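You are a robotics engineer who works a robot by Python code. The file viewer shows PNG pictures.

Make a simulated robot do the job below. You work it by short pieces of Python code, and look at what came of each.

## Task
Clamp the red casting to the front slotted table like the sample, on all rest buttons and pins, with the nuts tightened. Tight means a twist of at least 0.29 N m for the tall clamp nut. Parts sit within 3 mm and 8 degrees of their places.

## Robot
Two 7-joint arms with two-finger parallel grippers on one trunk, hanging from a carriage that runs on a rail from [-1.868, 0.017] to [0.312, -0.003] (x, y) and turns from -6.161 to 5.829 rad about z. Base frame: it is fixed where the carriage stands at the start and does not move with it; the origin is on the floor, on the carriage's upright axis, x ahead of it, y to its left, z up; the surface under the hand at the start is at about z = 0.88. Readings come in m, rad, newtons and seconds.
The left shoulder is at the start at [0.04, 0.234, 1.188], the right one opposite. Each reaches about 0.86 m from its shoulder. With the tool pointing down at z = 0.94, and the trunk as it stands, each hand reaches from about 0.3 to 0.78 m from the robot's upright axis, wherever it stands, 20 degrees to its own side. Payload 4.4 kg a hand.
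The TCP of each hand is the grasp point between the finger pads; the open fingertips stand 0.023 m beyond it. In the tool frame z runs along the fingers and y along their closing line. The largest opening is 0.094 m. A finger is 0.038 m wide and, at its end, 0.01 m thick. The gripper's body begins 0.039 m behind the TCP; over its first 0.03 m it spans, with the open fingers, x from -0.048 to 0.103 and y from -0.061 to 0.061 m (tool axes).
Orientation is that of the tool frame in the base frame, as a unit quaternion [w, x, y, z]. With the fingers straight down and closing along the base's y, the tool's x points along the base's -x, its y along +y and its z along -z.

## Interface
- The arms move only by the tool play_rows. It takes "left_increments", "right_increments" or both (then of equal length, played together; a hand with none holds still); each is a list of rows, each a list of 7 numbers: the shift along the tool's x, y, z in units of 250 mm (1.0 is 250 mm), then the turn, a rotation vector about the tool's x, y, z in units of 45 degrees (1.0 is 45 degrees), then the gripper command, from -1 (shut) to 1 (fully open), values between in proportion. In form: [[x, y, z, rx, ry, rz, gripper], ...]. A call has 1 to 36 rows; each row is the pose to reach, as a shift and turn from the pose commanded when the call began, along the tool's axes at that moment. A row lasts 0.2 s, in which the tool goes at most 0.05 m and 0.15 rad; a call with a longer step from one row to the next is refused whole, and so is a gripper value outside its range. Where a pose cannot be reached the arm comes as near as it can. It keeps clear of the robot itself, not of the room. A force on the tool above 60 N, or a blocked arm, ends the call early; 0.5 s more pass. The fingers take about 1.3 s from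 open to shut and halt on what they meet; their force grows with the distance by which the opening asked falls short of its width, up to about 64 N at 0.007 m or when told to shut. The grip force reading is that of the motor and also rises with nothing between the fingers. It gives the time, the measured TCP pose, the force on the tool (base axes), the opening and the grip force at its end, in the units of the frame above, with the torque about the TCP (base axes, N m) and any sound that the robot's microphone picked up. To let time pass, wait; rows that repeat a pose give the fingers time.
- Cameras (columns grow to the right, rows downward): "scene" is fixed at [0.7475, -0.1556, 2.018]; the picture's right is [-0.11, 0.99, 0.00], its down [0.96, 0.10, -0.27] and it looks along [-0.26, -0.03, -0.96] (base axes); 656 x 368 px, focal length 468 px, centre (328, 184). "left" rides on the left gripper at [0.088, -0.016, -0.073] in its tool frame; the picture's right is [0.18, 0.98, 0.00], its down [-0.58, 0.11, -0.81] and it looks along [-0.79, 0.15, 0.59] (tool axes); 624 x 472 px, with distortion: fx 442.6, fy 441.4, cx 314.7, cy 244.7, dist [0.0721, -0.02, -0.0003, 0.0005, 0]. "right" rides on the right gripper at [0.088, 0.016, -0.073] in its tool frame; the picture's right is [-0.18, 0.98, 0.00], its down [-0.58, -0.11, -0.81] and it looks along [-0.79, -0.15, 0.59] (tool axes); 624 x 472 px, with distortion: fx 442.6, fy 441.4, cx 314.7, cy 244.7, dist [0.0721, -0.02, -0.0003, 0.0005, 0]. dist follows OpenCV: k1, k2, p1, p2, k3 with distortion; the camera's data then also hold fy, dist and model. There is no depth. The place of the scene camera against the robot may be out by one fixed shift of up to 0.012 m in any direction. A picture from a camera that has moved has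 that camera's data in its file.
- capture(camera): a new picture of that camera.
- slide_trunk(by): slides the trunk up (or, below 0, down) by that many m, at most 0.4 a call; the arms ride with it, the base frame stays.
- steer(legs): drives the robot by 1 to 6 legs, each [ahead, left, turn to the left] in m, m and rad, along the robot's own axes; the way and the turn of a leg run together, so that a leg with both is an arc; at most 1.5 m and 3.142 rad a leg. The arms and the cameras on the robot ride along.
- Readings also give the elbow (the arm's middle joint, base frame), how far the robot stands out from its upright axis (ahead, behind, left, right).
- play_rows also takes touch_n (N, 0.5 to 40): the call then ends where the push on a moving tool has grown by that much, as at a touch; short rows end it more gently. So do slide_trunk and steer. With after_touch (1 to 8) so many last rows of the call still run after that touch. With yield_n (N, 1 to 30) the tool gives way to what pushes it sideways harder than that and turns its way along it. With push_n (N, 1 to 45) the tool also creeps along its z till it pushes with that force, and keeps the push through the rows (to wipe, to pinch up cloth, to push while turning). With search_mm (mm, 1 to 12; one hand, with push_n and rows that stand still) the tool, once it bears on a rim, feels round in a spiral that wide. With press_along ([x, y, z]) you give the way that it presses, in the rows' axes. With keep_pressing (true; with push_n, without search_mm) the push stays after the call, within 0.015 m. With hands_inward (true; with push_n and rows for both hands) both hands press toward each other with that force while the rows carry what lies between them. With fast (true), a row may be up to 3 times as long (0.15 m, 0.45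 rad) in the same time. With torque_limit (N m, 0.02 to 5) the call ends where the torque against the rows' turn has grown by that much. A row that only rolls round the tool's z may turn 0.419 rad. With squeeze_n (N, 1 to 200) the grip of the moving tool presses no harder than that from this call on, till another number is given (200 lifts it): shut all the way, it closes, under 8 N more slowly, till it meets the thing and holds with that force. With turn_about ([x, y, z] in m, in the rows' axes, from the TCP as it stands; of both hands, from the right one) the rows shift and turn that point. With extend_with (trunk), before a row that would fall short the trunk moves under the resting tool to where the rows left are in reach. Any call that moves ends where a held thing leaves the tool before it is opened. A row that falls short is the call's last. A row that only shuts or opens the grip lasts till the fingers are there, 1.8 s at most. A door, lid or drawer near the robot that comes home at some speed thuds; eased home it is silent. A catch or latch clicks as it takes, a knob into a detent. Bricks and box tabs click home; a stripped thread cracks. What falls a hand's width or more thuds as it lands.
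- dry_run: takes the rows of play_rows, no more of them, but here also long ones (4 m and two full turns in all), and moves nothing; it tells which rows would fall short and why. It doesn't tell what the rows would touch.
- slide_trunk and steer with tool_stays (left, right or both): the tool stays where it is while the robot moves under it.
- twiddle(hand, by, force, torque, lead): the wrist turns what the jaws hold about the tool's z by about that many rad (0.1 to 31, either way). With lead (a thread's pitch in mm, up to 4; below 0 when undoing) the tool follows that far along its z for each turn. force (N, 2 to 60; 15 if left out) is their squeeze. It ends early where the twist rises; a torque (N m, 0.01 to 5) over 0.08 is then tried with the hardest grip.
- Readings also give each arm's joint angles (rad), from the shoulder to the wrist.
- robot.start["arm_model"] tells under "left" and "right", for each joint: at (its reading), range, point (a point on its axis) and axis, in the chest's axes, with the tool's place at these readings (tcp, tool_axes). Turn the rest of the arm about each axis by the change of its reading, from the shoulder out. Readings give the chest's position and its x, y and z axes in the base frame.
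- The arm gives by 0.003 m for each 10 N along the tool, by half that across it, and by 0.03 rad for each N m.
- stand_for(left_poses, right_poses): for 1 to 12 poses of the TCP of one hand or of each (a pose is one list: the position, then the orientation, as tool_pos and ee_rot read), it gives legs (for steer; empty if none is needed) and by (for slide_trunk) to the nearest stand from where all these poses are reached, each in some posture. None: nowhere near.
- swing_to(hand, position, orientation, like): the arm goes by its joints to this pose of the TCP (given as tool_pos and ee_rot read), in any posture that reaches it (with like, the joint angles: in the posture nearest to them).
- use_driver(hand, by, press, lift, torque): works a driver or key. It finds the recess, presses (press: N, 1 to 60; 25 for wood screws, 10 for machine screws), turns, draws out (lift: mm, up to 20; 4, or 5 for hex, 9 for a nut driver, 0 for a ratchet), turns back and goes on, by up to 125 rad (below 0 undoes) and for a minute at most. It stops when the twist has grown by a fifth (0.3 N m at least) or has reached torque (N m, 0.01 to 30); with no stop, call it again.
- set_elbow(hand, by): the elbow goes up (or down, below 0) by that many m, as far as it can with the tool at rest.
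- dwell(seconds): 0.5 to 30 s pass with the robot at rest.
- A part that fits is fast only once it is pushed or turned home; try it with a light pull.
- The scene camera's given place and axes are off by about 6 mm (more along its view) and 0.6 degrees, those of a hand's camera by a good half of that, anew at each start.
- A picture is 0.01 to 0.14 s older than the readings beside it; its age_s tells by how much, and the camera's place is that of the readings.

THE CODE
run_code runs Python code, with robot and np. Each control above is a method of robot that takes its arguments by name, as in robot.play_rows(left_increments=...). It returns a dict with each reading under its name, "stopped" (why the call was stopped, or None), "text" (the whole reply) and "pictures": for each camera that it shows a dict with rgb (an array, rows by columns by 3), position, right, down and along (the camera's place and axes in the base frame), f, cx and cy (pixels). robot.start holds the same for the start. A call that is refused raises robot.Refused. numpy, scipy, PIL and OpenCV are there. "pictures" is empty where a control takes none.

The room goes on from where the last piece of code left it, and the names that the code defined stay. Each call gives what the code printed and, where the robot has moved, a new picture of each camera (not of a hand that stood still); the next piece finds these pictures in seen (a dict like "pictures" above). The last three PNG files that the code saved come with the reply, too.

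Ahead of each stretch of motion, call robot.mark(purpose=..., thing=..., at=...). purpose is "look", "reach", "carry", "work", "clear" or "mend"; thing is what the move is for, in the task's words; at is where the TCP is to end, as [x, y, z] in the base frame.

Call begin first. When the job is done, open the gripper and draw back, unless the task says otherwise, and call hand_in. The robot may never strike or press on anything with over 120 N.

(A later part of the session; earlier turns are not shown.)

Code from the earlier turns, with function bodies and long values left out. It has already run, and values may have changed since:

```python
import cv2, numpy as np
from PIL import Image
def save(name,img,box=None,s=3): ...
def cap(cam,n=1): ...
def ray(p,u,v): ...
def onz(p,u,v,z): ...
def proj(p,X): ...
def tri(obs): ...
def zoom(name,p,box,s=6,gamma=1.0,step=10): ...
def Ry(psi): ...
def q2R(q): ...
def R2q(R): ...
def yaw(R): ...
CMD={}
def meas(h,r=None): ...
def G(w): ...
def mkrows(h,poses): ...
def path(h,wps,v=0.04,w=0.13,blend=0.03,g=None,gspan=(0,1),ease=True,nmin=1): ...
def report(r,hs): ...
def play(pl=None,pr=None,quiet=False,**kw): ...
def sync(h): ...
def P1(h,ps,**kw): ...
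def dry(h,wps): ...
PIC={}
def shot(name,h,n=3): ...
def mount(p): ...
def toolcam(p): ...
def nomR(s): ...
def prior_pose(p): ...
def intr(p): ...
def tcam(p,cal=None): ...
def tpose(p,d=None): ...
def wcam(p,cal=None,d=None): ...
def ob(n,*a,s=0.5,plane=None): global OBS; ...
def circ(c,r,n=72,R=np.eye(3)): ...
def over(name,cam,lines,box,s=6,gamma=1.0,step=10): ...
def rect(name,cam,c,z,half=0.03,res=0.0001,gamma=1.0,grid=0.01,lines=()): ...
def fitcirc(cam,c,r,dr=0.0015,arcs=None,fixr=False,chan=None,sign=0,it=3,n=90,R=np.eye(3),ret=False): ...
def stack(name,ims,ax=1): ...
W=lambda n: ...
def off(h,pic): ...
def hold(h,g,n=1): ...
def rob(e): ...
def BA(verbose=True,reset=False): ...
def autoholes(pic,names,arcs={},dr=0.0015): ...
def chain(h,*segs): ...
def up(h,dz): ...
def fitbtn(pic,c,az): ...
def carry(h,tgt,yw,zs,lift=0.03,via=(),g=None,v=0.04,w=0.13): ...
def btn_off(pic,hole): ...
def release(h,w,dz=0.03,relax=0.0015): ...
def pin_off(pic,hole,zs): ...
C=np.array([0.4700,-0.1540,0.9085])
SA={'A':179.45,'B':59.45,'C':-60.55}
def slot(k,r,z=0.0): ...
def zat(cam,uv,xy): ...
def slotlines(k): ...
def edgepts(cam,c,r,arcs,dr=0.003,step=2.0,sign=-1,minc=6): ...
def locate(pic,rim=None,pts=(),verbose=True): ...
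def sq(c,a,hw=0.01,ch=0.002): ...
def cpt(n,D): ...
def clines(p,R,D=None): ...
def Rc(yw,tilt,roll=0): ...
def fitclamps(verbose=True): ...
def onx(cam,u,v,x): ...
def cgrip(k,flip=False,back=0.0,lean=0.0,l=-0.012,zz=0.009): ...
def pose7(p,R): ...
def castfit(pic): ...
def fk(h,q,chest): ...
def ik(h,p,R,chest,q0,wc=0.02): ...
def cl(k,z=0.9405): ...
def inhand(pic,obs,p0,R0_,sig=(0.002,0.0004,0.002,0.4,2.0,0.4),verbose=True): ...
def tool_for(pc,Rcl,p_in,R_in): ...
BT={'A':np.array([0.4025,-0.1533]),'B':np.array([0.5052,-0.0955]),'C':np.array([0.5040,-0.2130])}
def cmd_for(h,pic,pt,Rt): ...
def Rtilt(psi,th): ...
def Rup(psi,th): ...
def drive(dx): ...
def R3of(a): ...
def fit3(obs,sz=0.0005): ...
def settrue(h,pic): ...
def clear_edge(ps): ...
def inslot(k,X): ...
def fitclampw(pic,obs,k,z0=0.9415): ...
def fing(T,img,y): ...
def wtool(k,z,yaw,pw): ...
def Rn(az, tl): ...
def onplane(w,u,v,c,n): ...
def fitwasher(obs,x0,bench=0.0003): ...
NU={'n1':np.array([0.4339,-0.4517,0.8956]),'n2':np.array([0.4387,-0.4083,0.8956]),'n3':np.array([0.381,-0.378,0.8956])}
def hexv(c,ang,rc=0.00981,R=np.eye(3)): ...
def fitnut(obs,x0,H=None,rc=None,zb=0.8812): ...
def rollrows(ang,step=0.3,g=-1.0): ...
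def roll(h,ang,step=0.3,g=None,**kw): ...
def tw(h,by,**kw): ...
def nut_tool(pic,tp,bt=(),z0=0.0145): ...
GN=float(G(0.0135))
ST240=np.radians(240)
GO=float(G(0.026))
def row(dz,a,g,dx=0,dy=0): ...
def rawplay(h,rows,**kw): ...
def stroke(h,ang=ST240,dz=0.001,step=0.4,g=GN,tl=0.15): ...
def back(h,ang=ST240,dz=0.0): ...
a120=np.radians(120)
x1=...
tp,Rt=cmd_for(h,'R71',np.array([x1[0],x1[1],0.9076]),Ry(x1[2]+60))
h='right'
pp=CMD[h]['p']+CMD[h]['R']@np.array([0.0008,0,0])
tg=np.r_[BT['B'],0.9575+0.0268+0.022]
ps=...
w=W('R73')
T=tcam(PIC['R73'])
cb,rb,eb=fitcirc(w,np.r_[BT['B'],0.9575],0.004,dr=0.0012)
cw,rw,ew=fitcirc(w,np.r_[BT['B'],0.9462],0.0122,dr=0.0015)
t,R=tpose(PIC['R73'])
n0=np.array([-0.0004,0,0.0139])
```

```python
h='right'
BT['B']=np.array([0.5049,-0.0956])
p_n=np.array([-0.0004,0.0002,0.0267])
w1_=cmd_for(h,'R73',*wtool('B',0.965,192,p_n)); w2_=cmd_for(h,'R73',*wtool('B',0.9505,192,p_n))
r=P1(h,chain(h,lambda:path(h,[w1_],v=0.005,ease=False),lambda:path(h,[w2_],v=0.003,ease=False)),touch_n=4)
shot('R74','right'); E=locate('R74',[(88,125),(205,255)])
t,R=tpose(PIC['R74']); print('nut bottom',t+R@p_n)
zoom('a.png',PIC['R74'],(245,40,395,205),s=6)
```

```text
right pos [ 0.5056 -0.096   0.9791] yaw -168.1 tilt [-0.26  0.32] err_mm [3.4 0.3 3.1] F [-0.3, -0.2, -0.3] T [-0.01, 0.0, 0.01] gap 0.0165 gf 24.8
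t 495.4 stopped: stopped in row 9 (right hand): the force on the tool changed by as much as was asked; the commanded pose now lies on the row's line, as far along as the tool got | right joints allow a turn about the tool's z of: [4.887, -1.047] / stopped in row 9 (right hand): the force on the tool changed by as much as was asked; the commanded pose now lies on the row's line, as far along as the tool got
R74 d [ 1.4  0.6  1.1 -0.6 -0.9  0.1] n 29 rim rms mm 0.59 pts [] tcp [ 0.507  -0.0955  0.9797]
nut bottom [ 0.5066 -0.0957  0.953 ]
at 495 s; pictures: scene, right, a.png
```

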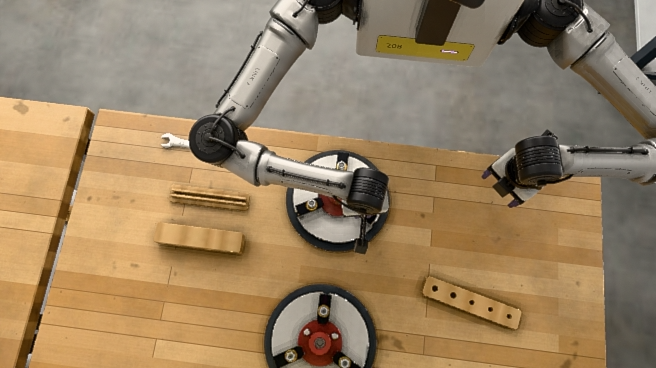

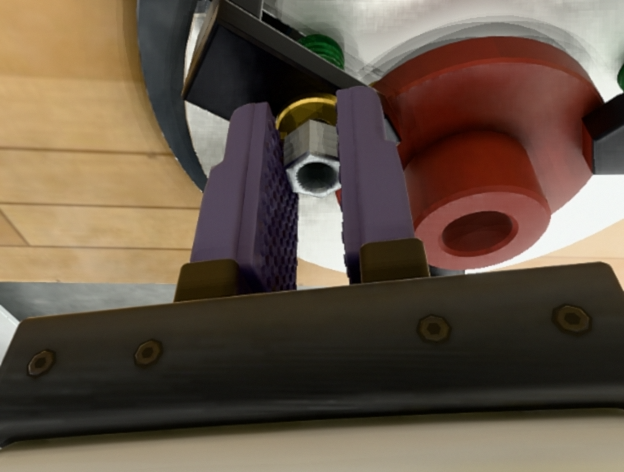

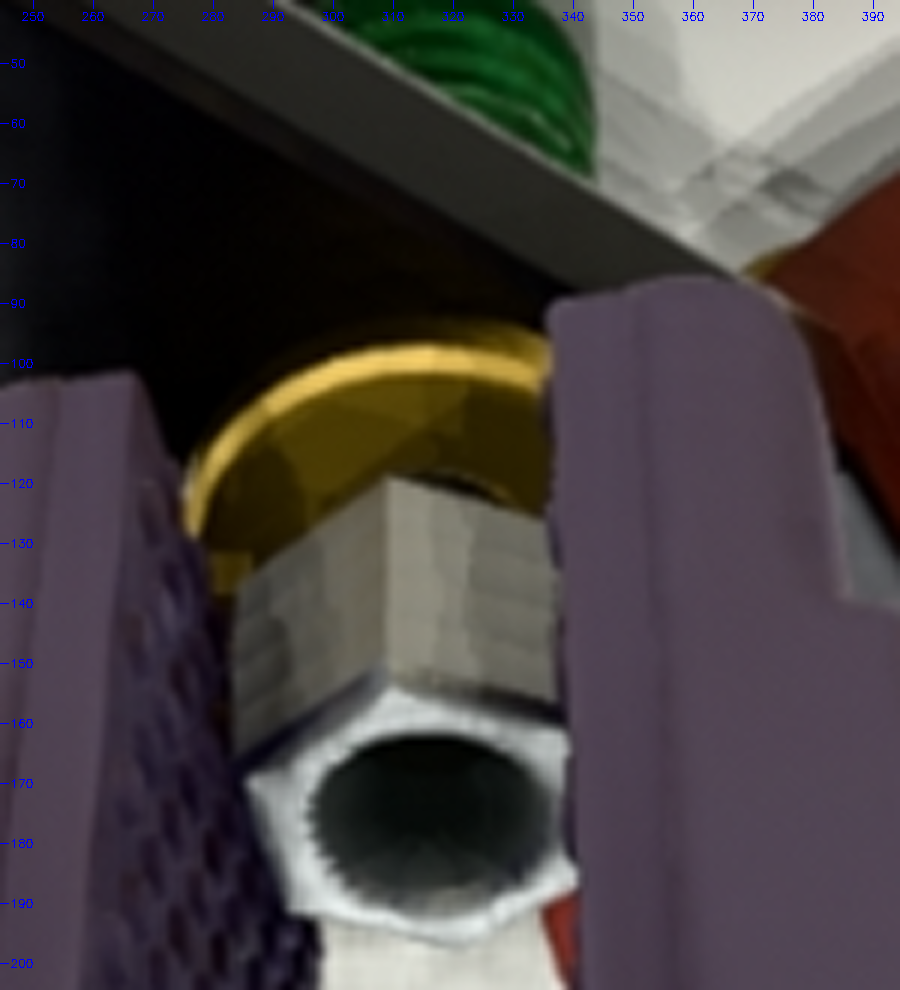

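```python
h='right'
robot.mark(purpose='work',thing='nut',at=[0.505,-0.0956,0.972])
r=roll(h,ST240,step=0.3,g=GN,push_n=3,torque_limit=0.15)
shot('R75','right')
if not r['stopped']:
    r=back(h,dz=-0.0005)
    shot('R76','right'); T=tcam(PIC['R76'])
    E=locate('R76',[(88,108),(235,255)])
    over('a.png',T,[hexv([0,0,0.0138],0,0.0097),hexv([0,0,0.0261],0,0.0097)],(255,70,375,210),s=7)
```

```text
right pos [ 0.5052 -0.095   0.9782] yaw -48.2 tilt [-0.12  0.3 ] err_mm [0. 0. 0.] F [-2.3, 1.1, 3.0] T [-0.01, 0.15, 0.05] gap 0.0165 gf 24.2
t 498.7 stopped: None | right joints allow a turn about the tool's z of: [0.698, -5.236]
right pos [ 0.5053 -0.0951  0.978 ] yaw -167.4 tilt [0.09 0.24] err_mm [0. 0. 0.] F [1.4, 0.6, 0.2] T [0.01, 0.01, 0.03] gap 0.0264 gf 0.0
t 502.0 stopped: None | right joints allow a turn about the tool's z of: [4.887, -1.047]
R76 d [-0.1  0.1  0.5 -0.1  0.1 -0. ] n 11 rim rms mm 0.08 pts [] tcp [ 0.5045 -0.0952  0.9783]
at 502 s; pictures: scene, right, a.png
```

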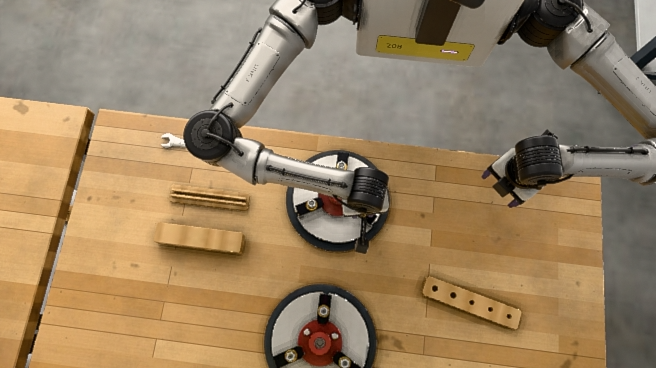

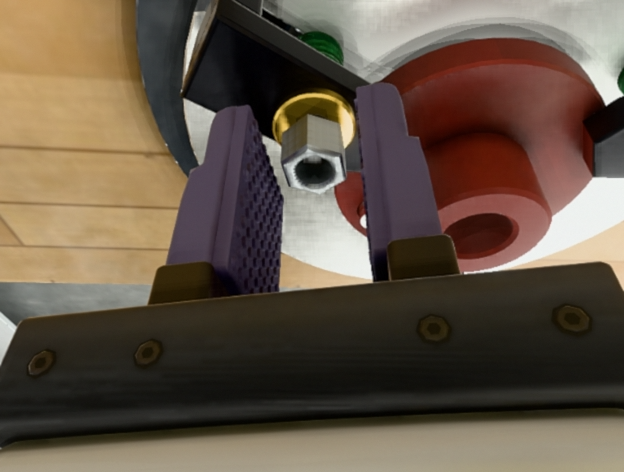

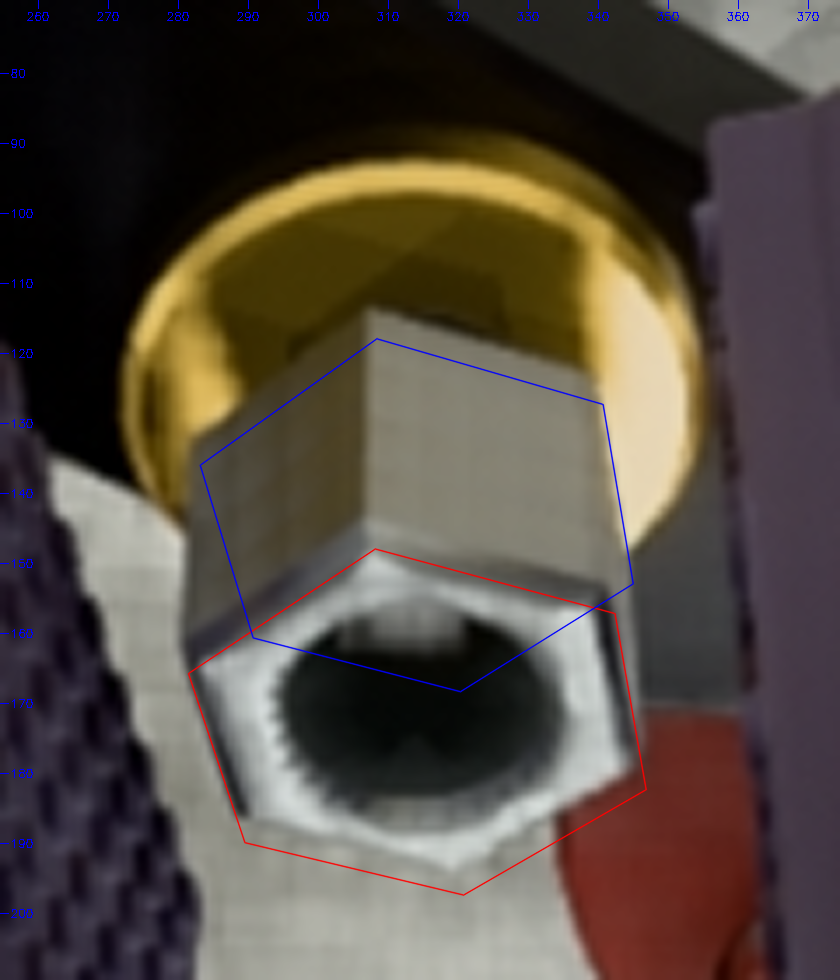

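```python
h='right'
for i in range(4):
    r=stroke(h)
    if r['stopped']: break
    r=back(h,dz=0.0005)
shot('R77','right'); T=tcam(PIC['R77'])
over('a.png',T,[hexv([0,0,0.0138],0,0.0097),hexv([0,0,0.0261],0,0.0097)],(255,70,375,210),s=7)
```

```text
right pos [ 0.5063 -0.0961  0.9771] yaw -48.1 tilt [-0.01  0.26] err_mm [0. 0. 0.] F [-0.3, 0.0, -0.3] T [-0.01, 0.0, 0.02] gap 0.0166 gf 24.6
t 505.4 stopped: None | right joints allow a turn about the tool's z of: [0.698, -5.236]
right pos [ 0.5054 -0.095   0.9774] yaw -167.8 tilt [0.09 0.24] err_mm [0. 0. 0.] F [-1.0, -0.2, 0.5] T [-0.03, -0.02, 0.0] gap 0.0263 gf 0.0
t 508.7 stopped: None | right joints allow a turn about the tool's z of: [4.887, -1.047]
right pos [ 0.5049 -0.0948  0.9757] yaw -48.0 tilt [0. 0.] err_mm [0. 0. 0.] F [-1.8, 0.2, 0.4] T [0.01, 0.1, 0.01] gap 0.0163 gf 24.4
t 512.1 stopped: None | right joints allow a turn about the tool's z of: [0.698, -5.236]
right pos [ 0.5053 -0.0949  0.9752] yaw -167.8 tilt [-0.11 -0.01] err_mm [0. 0. 0.] F [-0.3, 0.0, -1.0] T [0.0, 0.06, 0.0] gap 0.0263 gf 0.0
t 515.4 stopped: None | right joints allow a turn about the tool's z of: [4.887, -1.047]
right pos [ 0.5052 -0.0955  0.9744] yaw -47.9 tilt [0.2  0.16] err_mm [0. 0. 0.] F [0.0, -1.1, -0.3] T [-0.01, -0.02, 0.02] gap 0.0162 gf 24.3
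t 519.0 stopped: None | right joints allow a turn about the tool's z of: [0.698, -5.236]
right pos [ 0.5052 -0.0953  0.9741] yaw -167.7 tilt [0.19 0.37] err_mm [0. 0. 0.] F [-0.5, 0.0, -0.2] T [0.02, -0.01, -0.01] gap 0.0264 gf 0.0
t 522.1 stopped: None | right joints allow a turn about the tool's z of: [4.887, -1.047]
right pos [ 0.5051 -0.0957  0.9733] yaw -48.3 tilt [0.05 0.1 ] err_mm [0. 0. 0.] F [-1.3, -0.4, 2.4] T [-0.03, 0.02, 0.02] gap 0.0164 gf 24.6
t 525.5 stopped: None | right joints allow a turn about the tool's z of: [0.698, -5.236]
right pos [ 0.5047 -0.0948  0.9718] yaw -167.8 tilt [-0.1  -0.13] err_mm [0. 0. 0.] F [0.4, 0.2, -0.4] T [-0.02, -0.02, 0.02] gap 0.0265 gf 0.1
t 528.6 stopped: None | right joints allow a turn about the tool's z of: [4.887, -1.047]
at 529 s; pictures: scene, right, a.png
```

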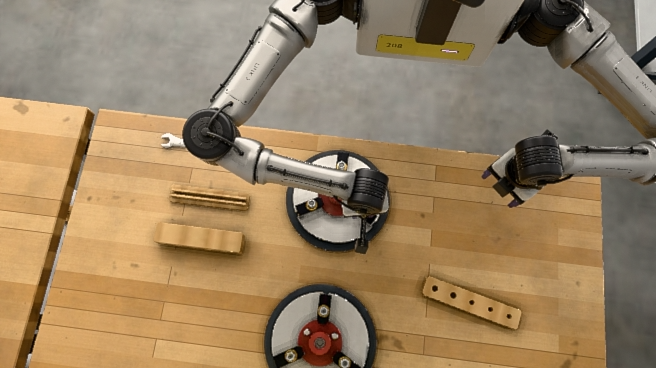

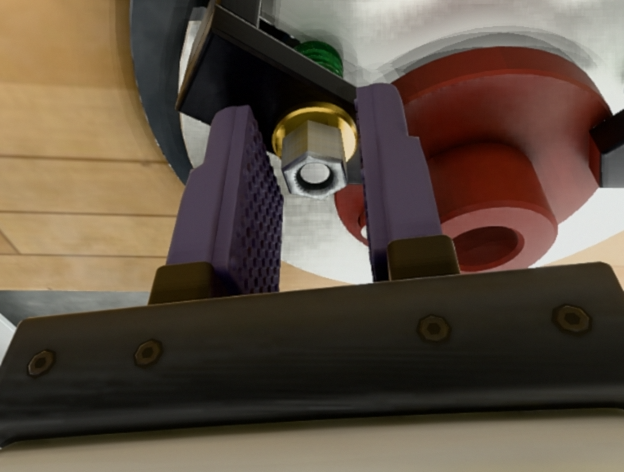

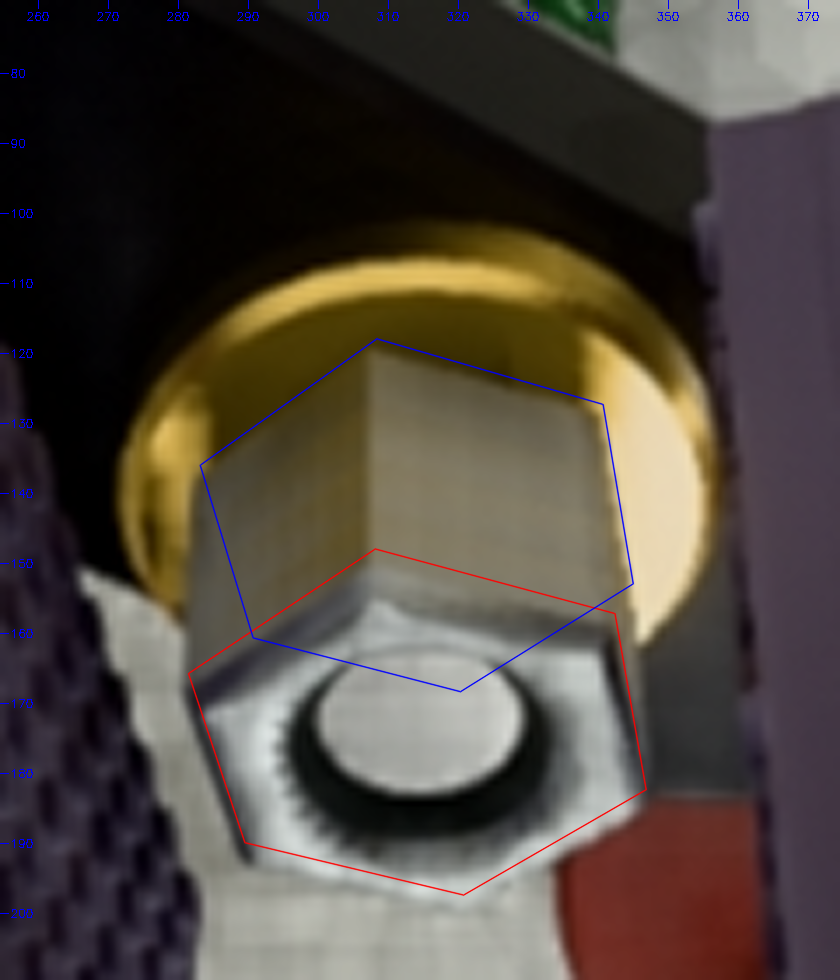

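```python
h='right'
r=stroke(h,dz=0.0003,step=0.18,g=-1.0,tl=0.42)
shot('R78','right')
```

```text
right pos [ 0.5043 -0.0952  0.9715] yaw -47.4 tilt [0.23 0.52] err_mm [0. 0. 0.] F [0.5, 0.3, -0.3] T [0.0, 0.07, 0.27] gap 0.0158 gf 63.8
t 535.5 stopped: None | right joints allow a turn about the tool's z of: [0.698, -5.236]
at 536 s; pictures: scene, right
```

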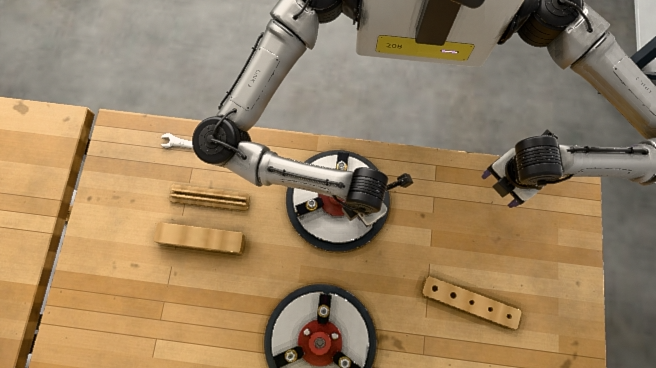

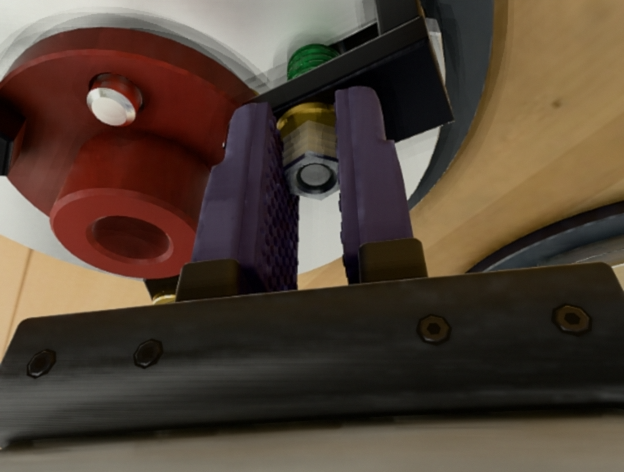

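```python
h='right'
rows=[row(0,0,GO)]+[row(0,-a,GO) for a in np.linspace(0.2,a120,6)]
rows+=[rows[-1][:6]+[-1.0]]
r=rawplay(h,rows)
r=rawplay(h,[row(0,a,-1) for a in np.arange(1,18)*0.07],torque_limit=0.55)
shot('R79','right')
```

```text
right pos [ 0.5045 -0.095   0.9718] yaw 72.2 tilt [0.05 0.32] err_mm [0. 0. 0.] F [-1.4, -0.2, 0.5] T [0.02, 0.03, 0.04] gap 0.0162 gf 64.3
t 538.5 stopped: None | right joints allow a turn about the tool's z of: [2.793, -3.142]
right pos [ 0.5046 -0.0952  0.9716] yaw 4.9 tilt [0.09 0.46] err_mm [0. 0. 0.] F [0.6, -0.5, 0.2] T [0.02, 0.04, 0.42] gap 0.0162 gf 64.3
t 543.9 stopped: None | right joints allow a turn about the tool's z of: [1.745, -4.363]
at 544 s; pictures: scene, right
```

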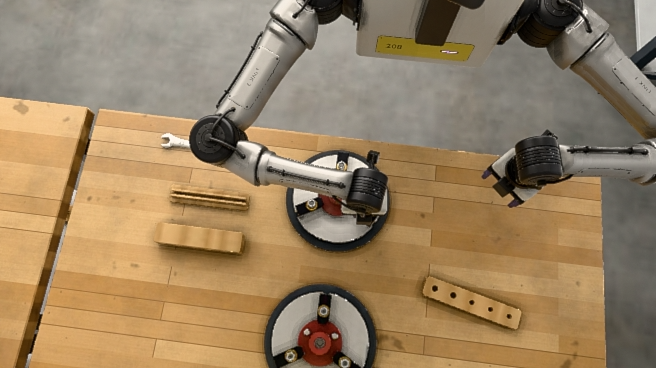

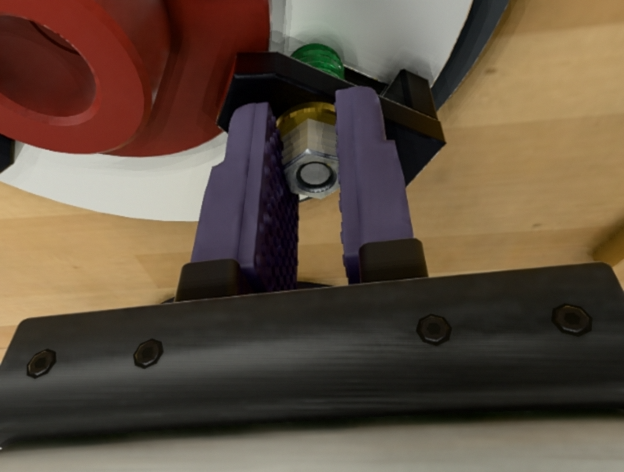

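```python
h='right'
robot.mark(purpose='clear',thing='nut',at=[0.39,-0.38,1.06])
r=P1(h,chain(h,lambda:hold(h,G(0.032)),lambda:path(h,[(up(h,0.04),None)],v=0.025)))
shot('R80','right')
r=P1(h,path(h,[((0.485,-0.14,1.055),10),((0.39,-0.38,1.06),50)],v=0.04,blend=0.05,g=G(0.07)))
shot('R81','right'); shot('S9','scene')
S=W('S9')
a=rect(None,S,C[:2],0.945,half=0.13,res=0.0004,grid=0.05); b=rect(None,S,[0.809,-0.157],0.945,half=0.13,res=0.0004,grid=0.05)
Image.fromarray(np.hstack([a,b])).save('a.png'); Image.fromarray(PIC['R80']['rgb']).save('b.png')
```

```text
right pos [ 0.504  -0.0971  1.0111] yaw 3.8 tilt [0.33 0.36] err_mm [-0.6 -1.9 -0.5] F [1.0, -0.5, -0.3] T [0.0, 0.0, 0.02] gap 0.0319 gf 0.1
t 545.6 stopped: None | right joints allow a turn about the tool's z of: [1.571, -4.363]
right pos [ 0.3848 -0.3786  1.0618] yaw 49.1 tilt [ 0.14 -0.31] err_mm [-5.2  1.4  1.8] F [-0.4, 0.4, 0.0] T [0.0, 0.02, 0.04] gap 0.07 gf 0.0
t 548.1 stopped: None | right joints allow a turn about the tool's z of: [2.967, -2.967]
at 548 s; pictures: scene, right, a.png, b.png
```

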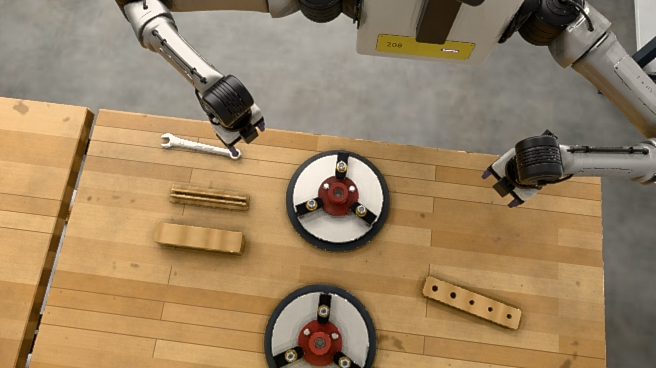

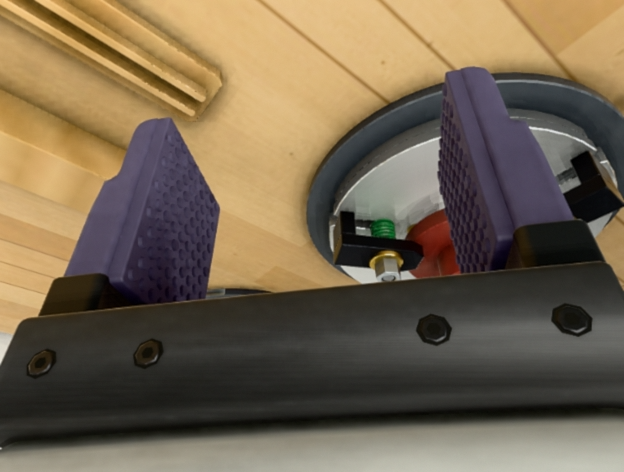

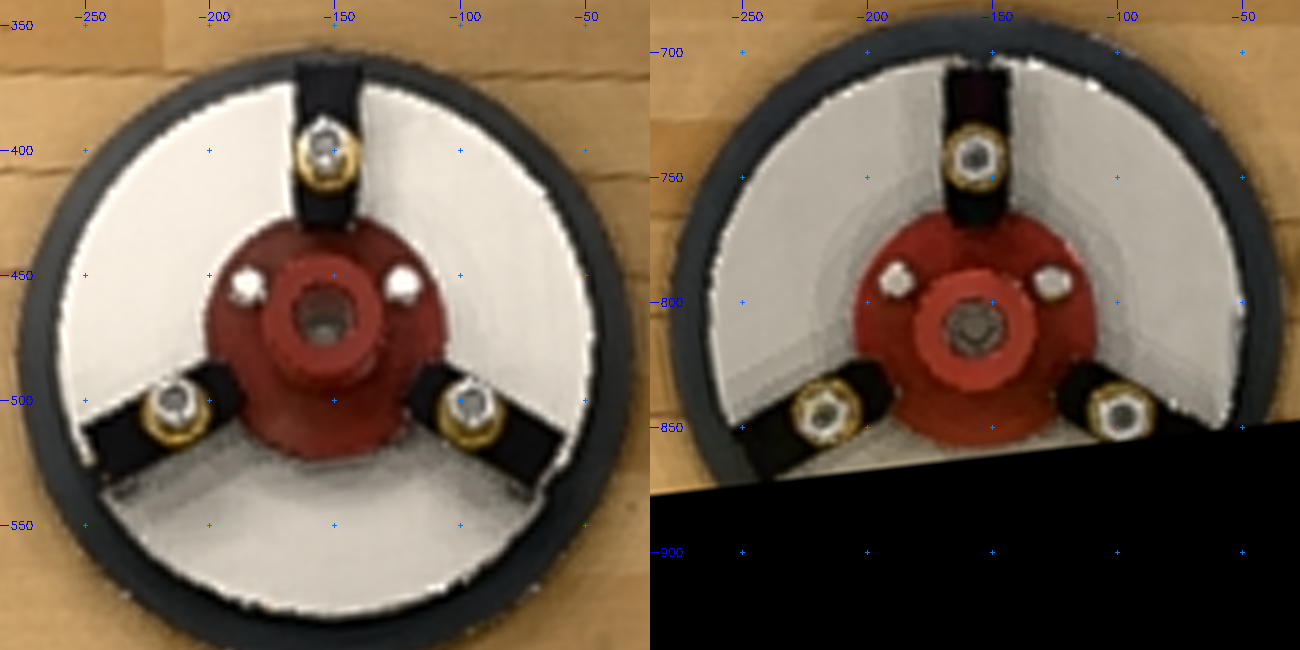

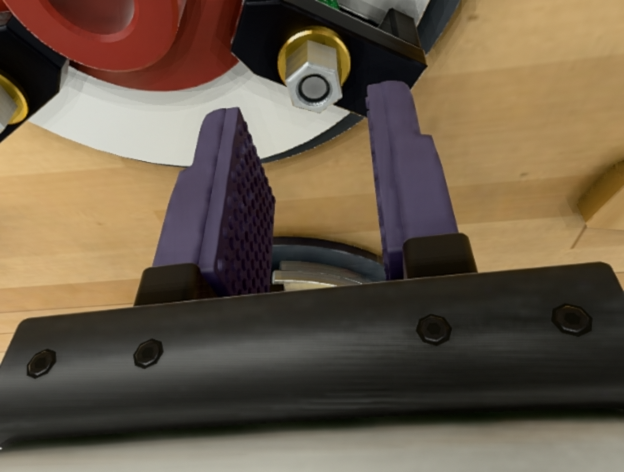

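```python
locate('R59',[(-135,-50),(75,125)]); locate('R70',[(-95,-72),(0,48)]); locate('R80',[(-38,-3),(72,100)])
ims=[]
for k,pic in [('A','R59'),('C','R70'),('B','R80')]:
    w=W(pic); cb,rb,eb=fitcirc(w,np.r_[BT[k],0.9583],0.004,dr=0.0012); print(k,'bolt tip (r, side, h)',inslot(k,cb),round(rb*1000,1))
    L=clines(slot(k,0.0673,0.9415),Rc(SA[k]+180,0))[:1]+[circ(np.r_[C[:2],0.9285],0.05)[:],circ(np.r_[C[:2],0.956],0.0243),circ(cb,rb)]
    L=[l[(l-w['position'])@w['along']/np.linalg.norm(l-w['position'],axis=1)>0.75] for l in L]
    ims.append(over(None,w,[l for l in L if len(l)>1],(200,0,460,270),s=2,gamma=0.6,step=50))
Image.fromarray(np.hstack(ims)).save('a.png')
s0=robot.start['pictures']['scene']['rgb']
Image.fromarray(np.vstack([cv2.resize(s0,None,fx=1.6,fy=1.6),cv2.resize(PIC['S9']['rgb'],None,fx=1.6,fy=1.6)])).save('b.png')
```

```text
R59 d [ 0.2 -0.4  1.3  0.2 -0.2 -0.1] n 51 rim rms mm 0.11 pts [] tcp [ 0.4016 -0.1542  1.0059]
R70 d [ 0.3  0.2  0.8  0.3 -0.1 -0.1] n 22 rim rms mm 0.12 pts [] tcp [ 0.5039 -0.2127  1.0072]
R80 d [ 0.3  0.2  0.1  0.1 -0.1  0. ] n 15 rim rms mm 0.22 pts [] tcp [ 0.505  -0.0965  1.0113]
A bolt tip (r, side, h) [68.  -0.1 49.8] 4.4
C bolt tip (r, side, h) [67.9  0.4 49.8] 4.1
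B bolt tip (r, side, h) [67.2 -0.3 49.8] 4.1
at 548 s; pictures: a.png, b.png
```

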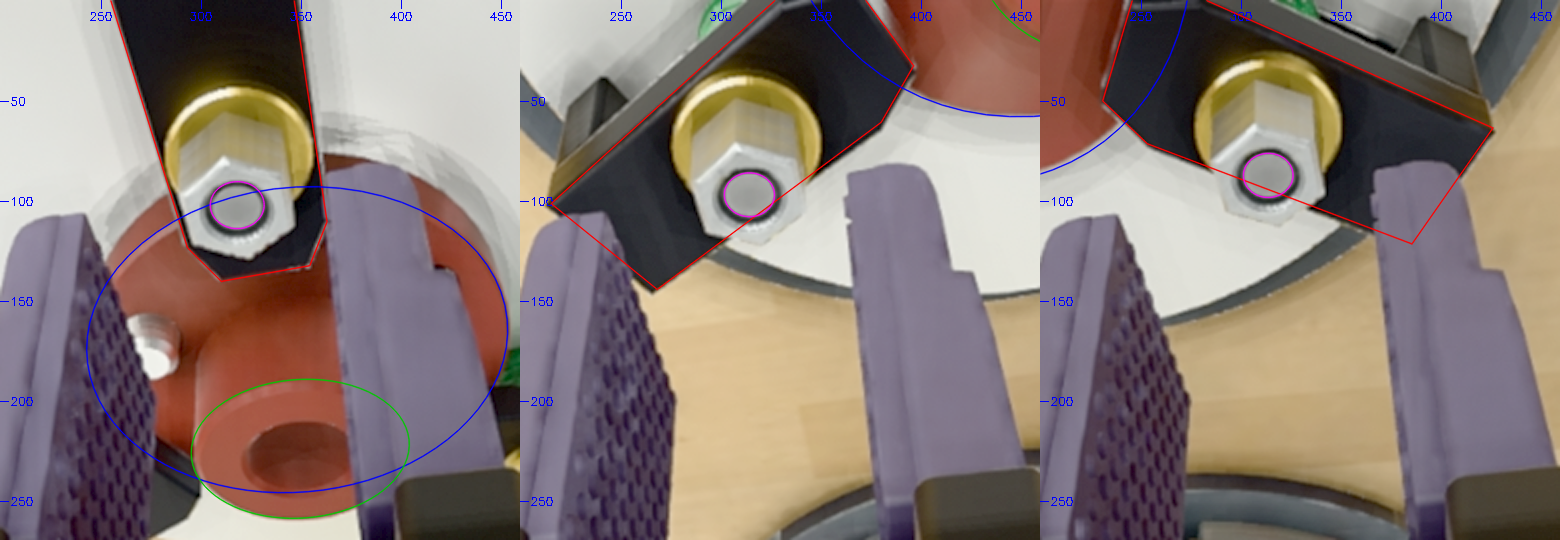

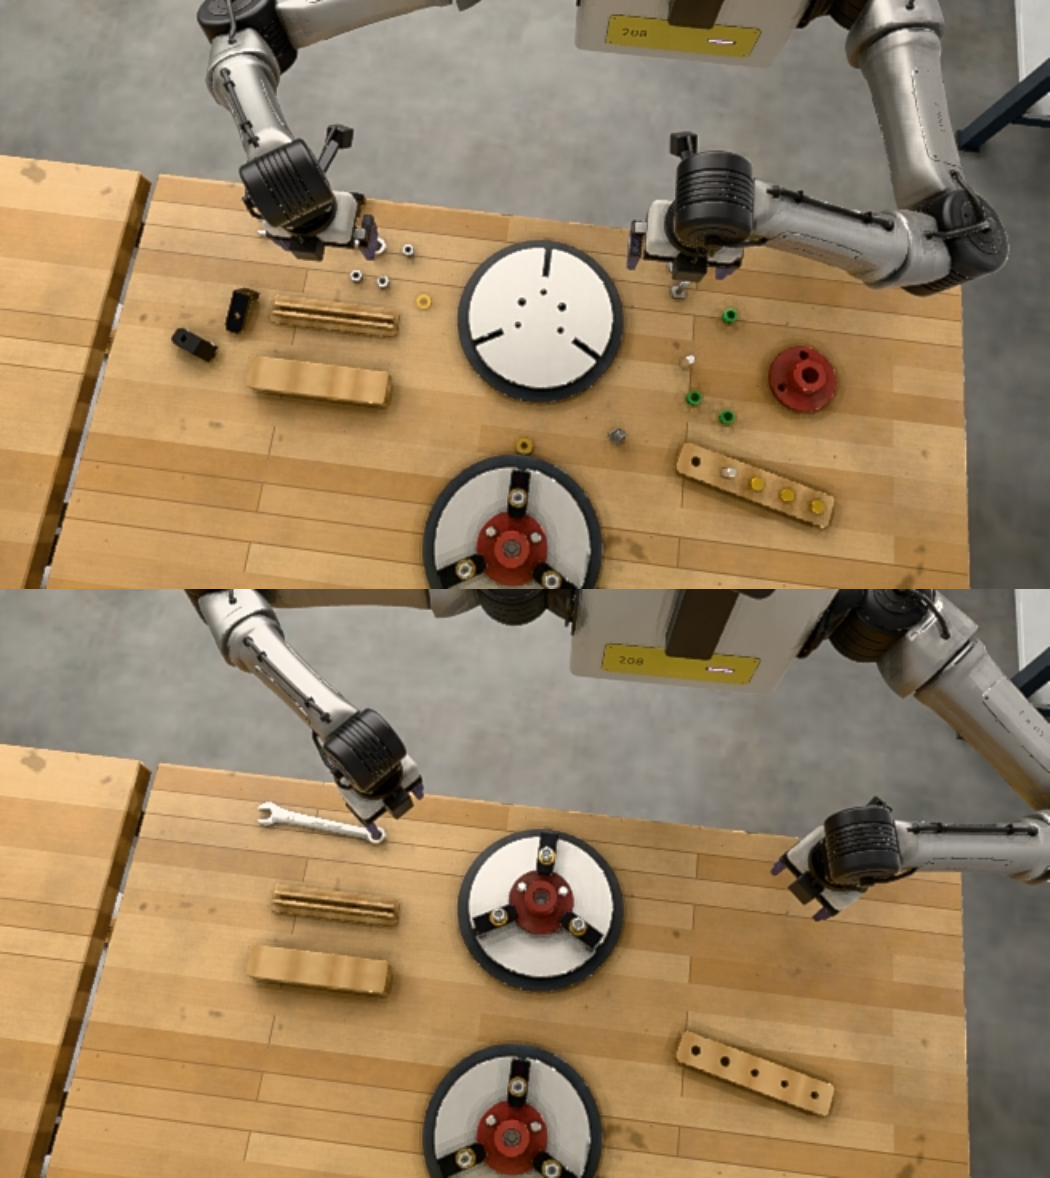

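Request:
hand_in()

```text
Handed in.
```

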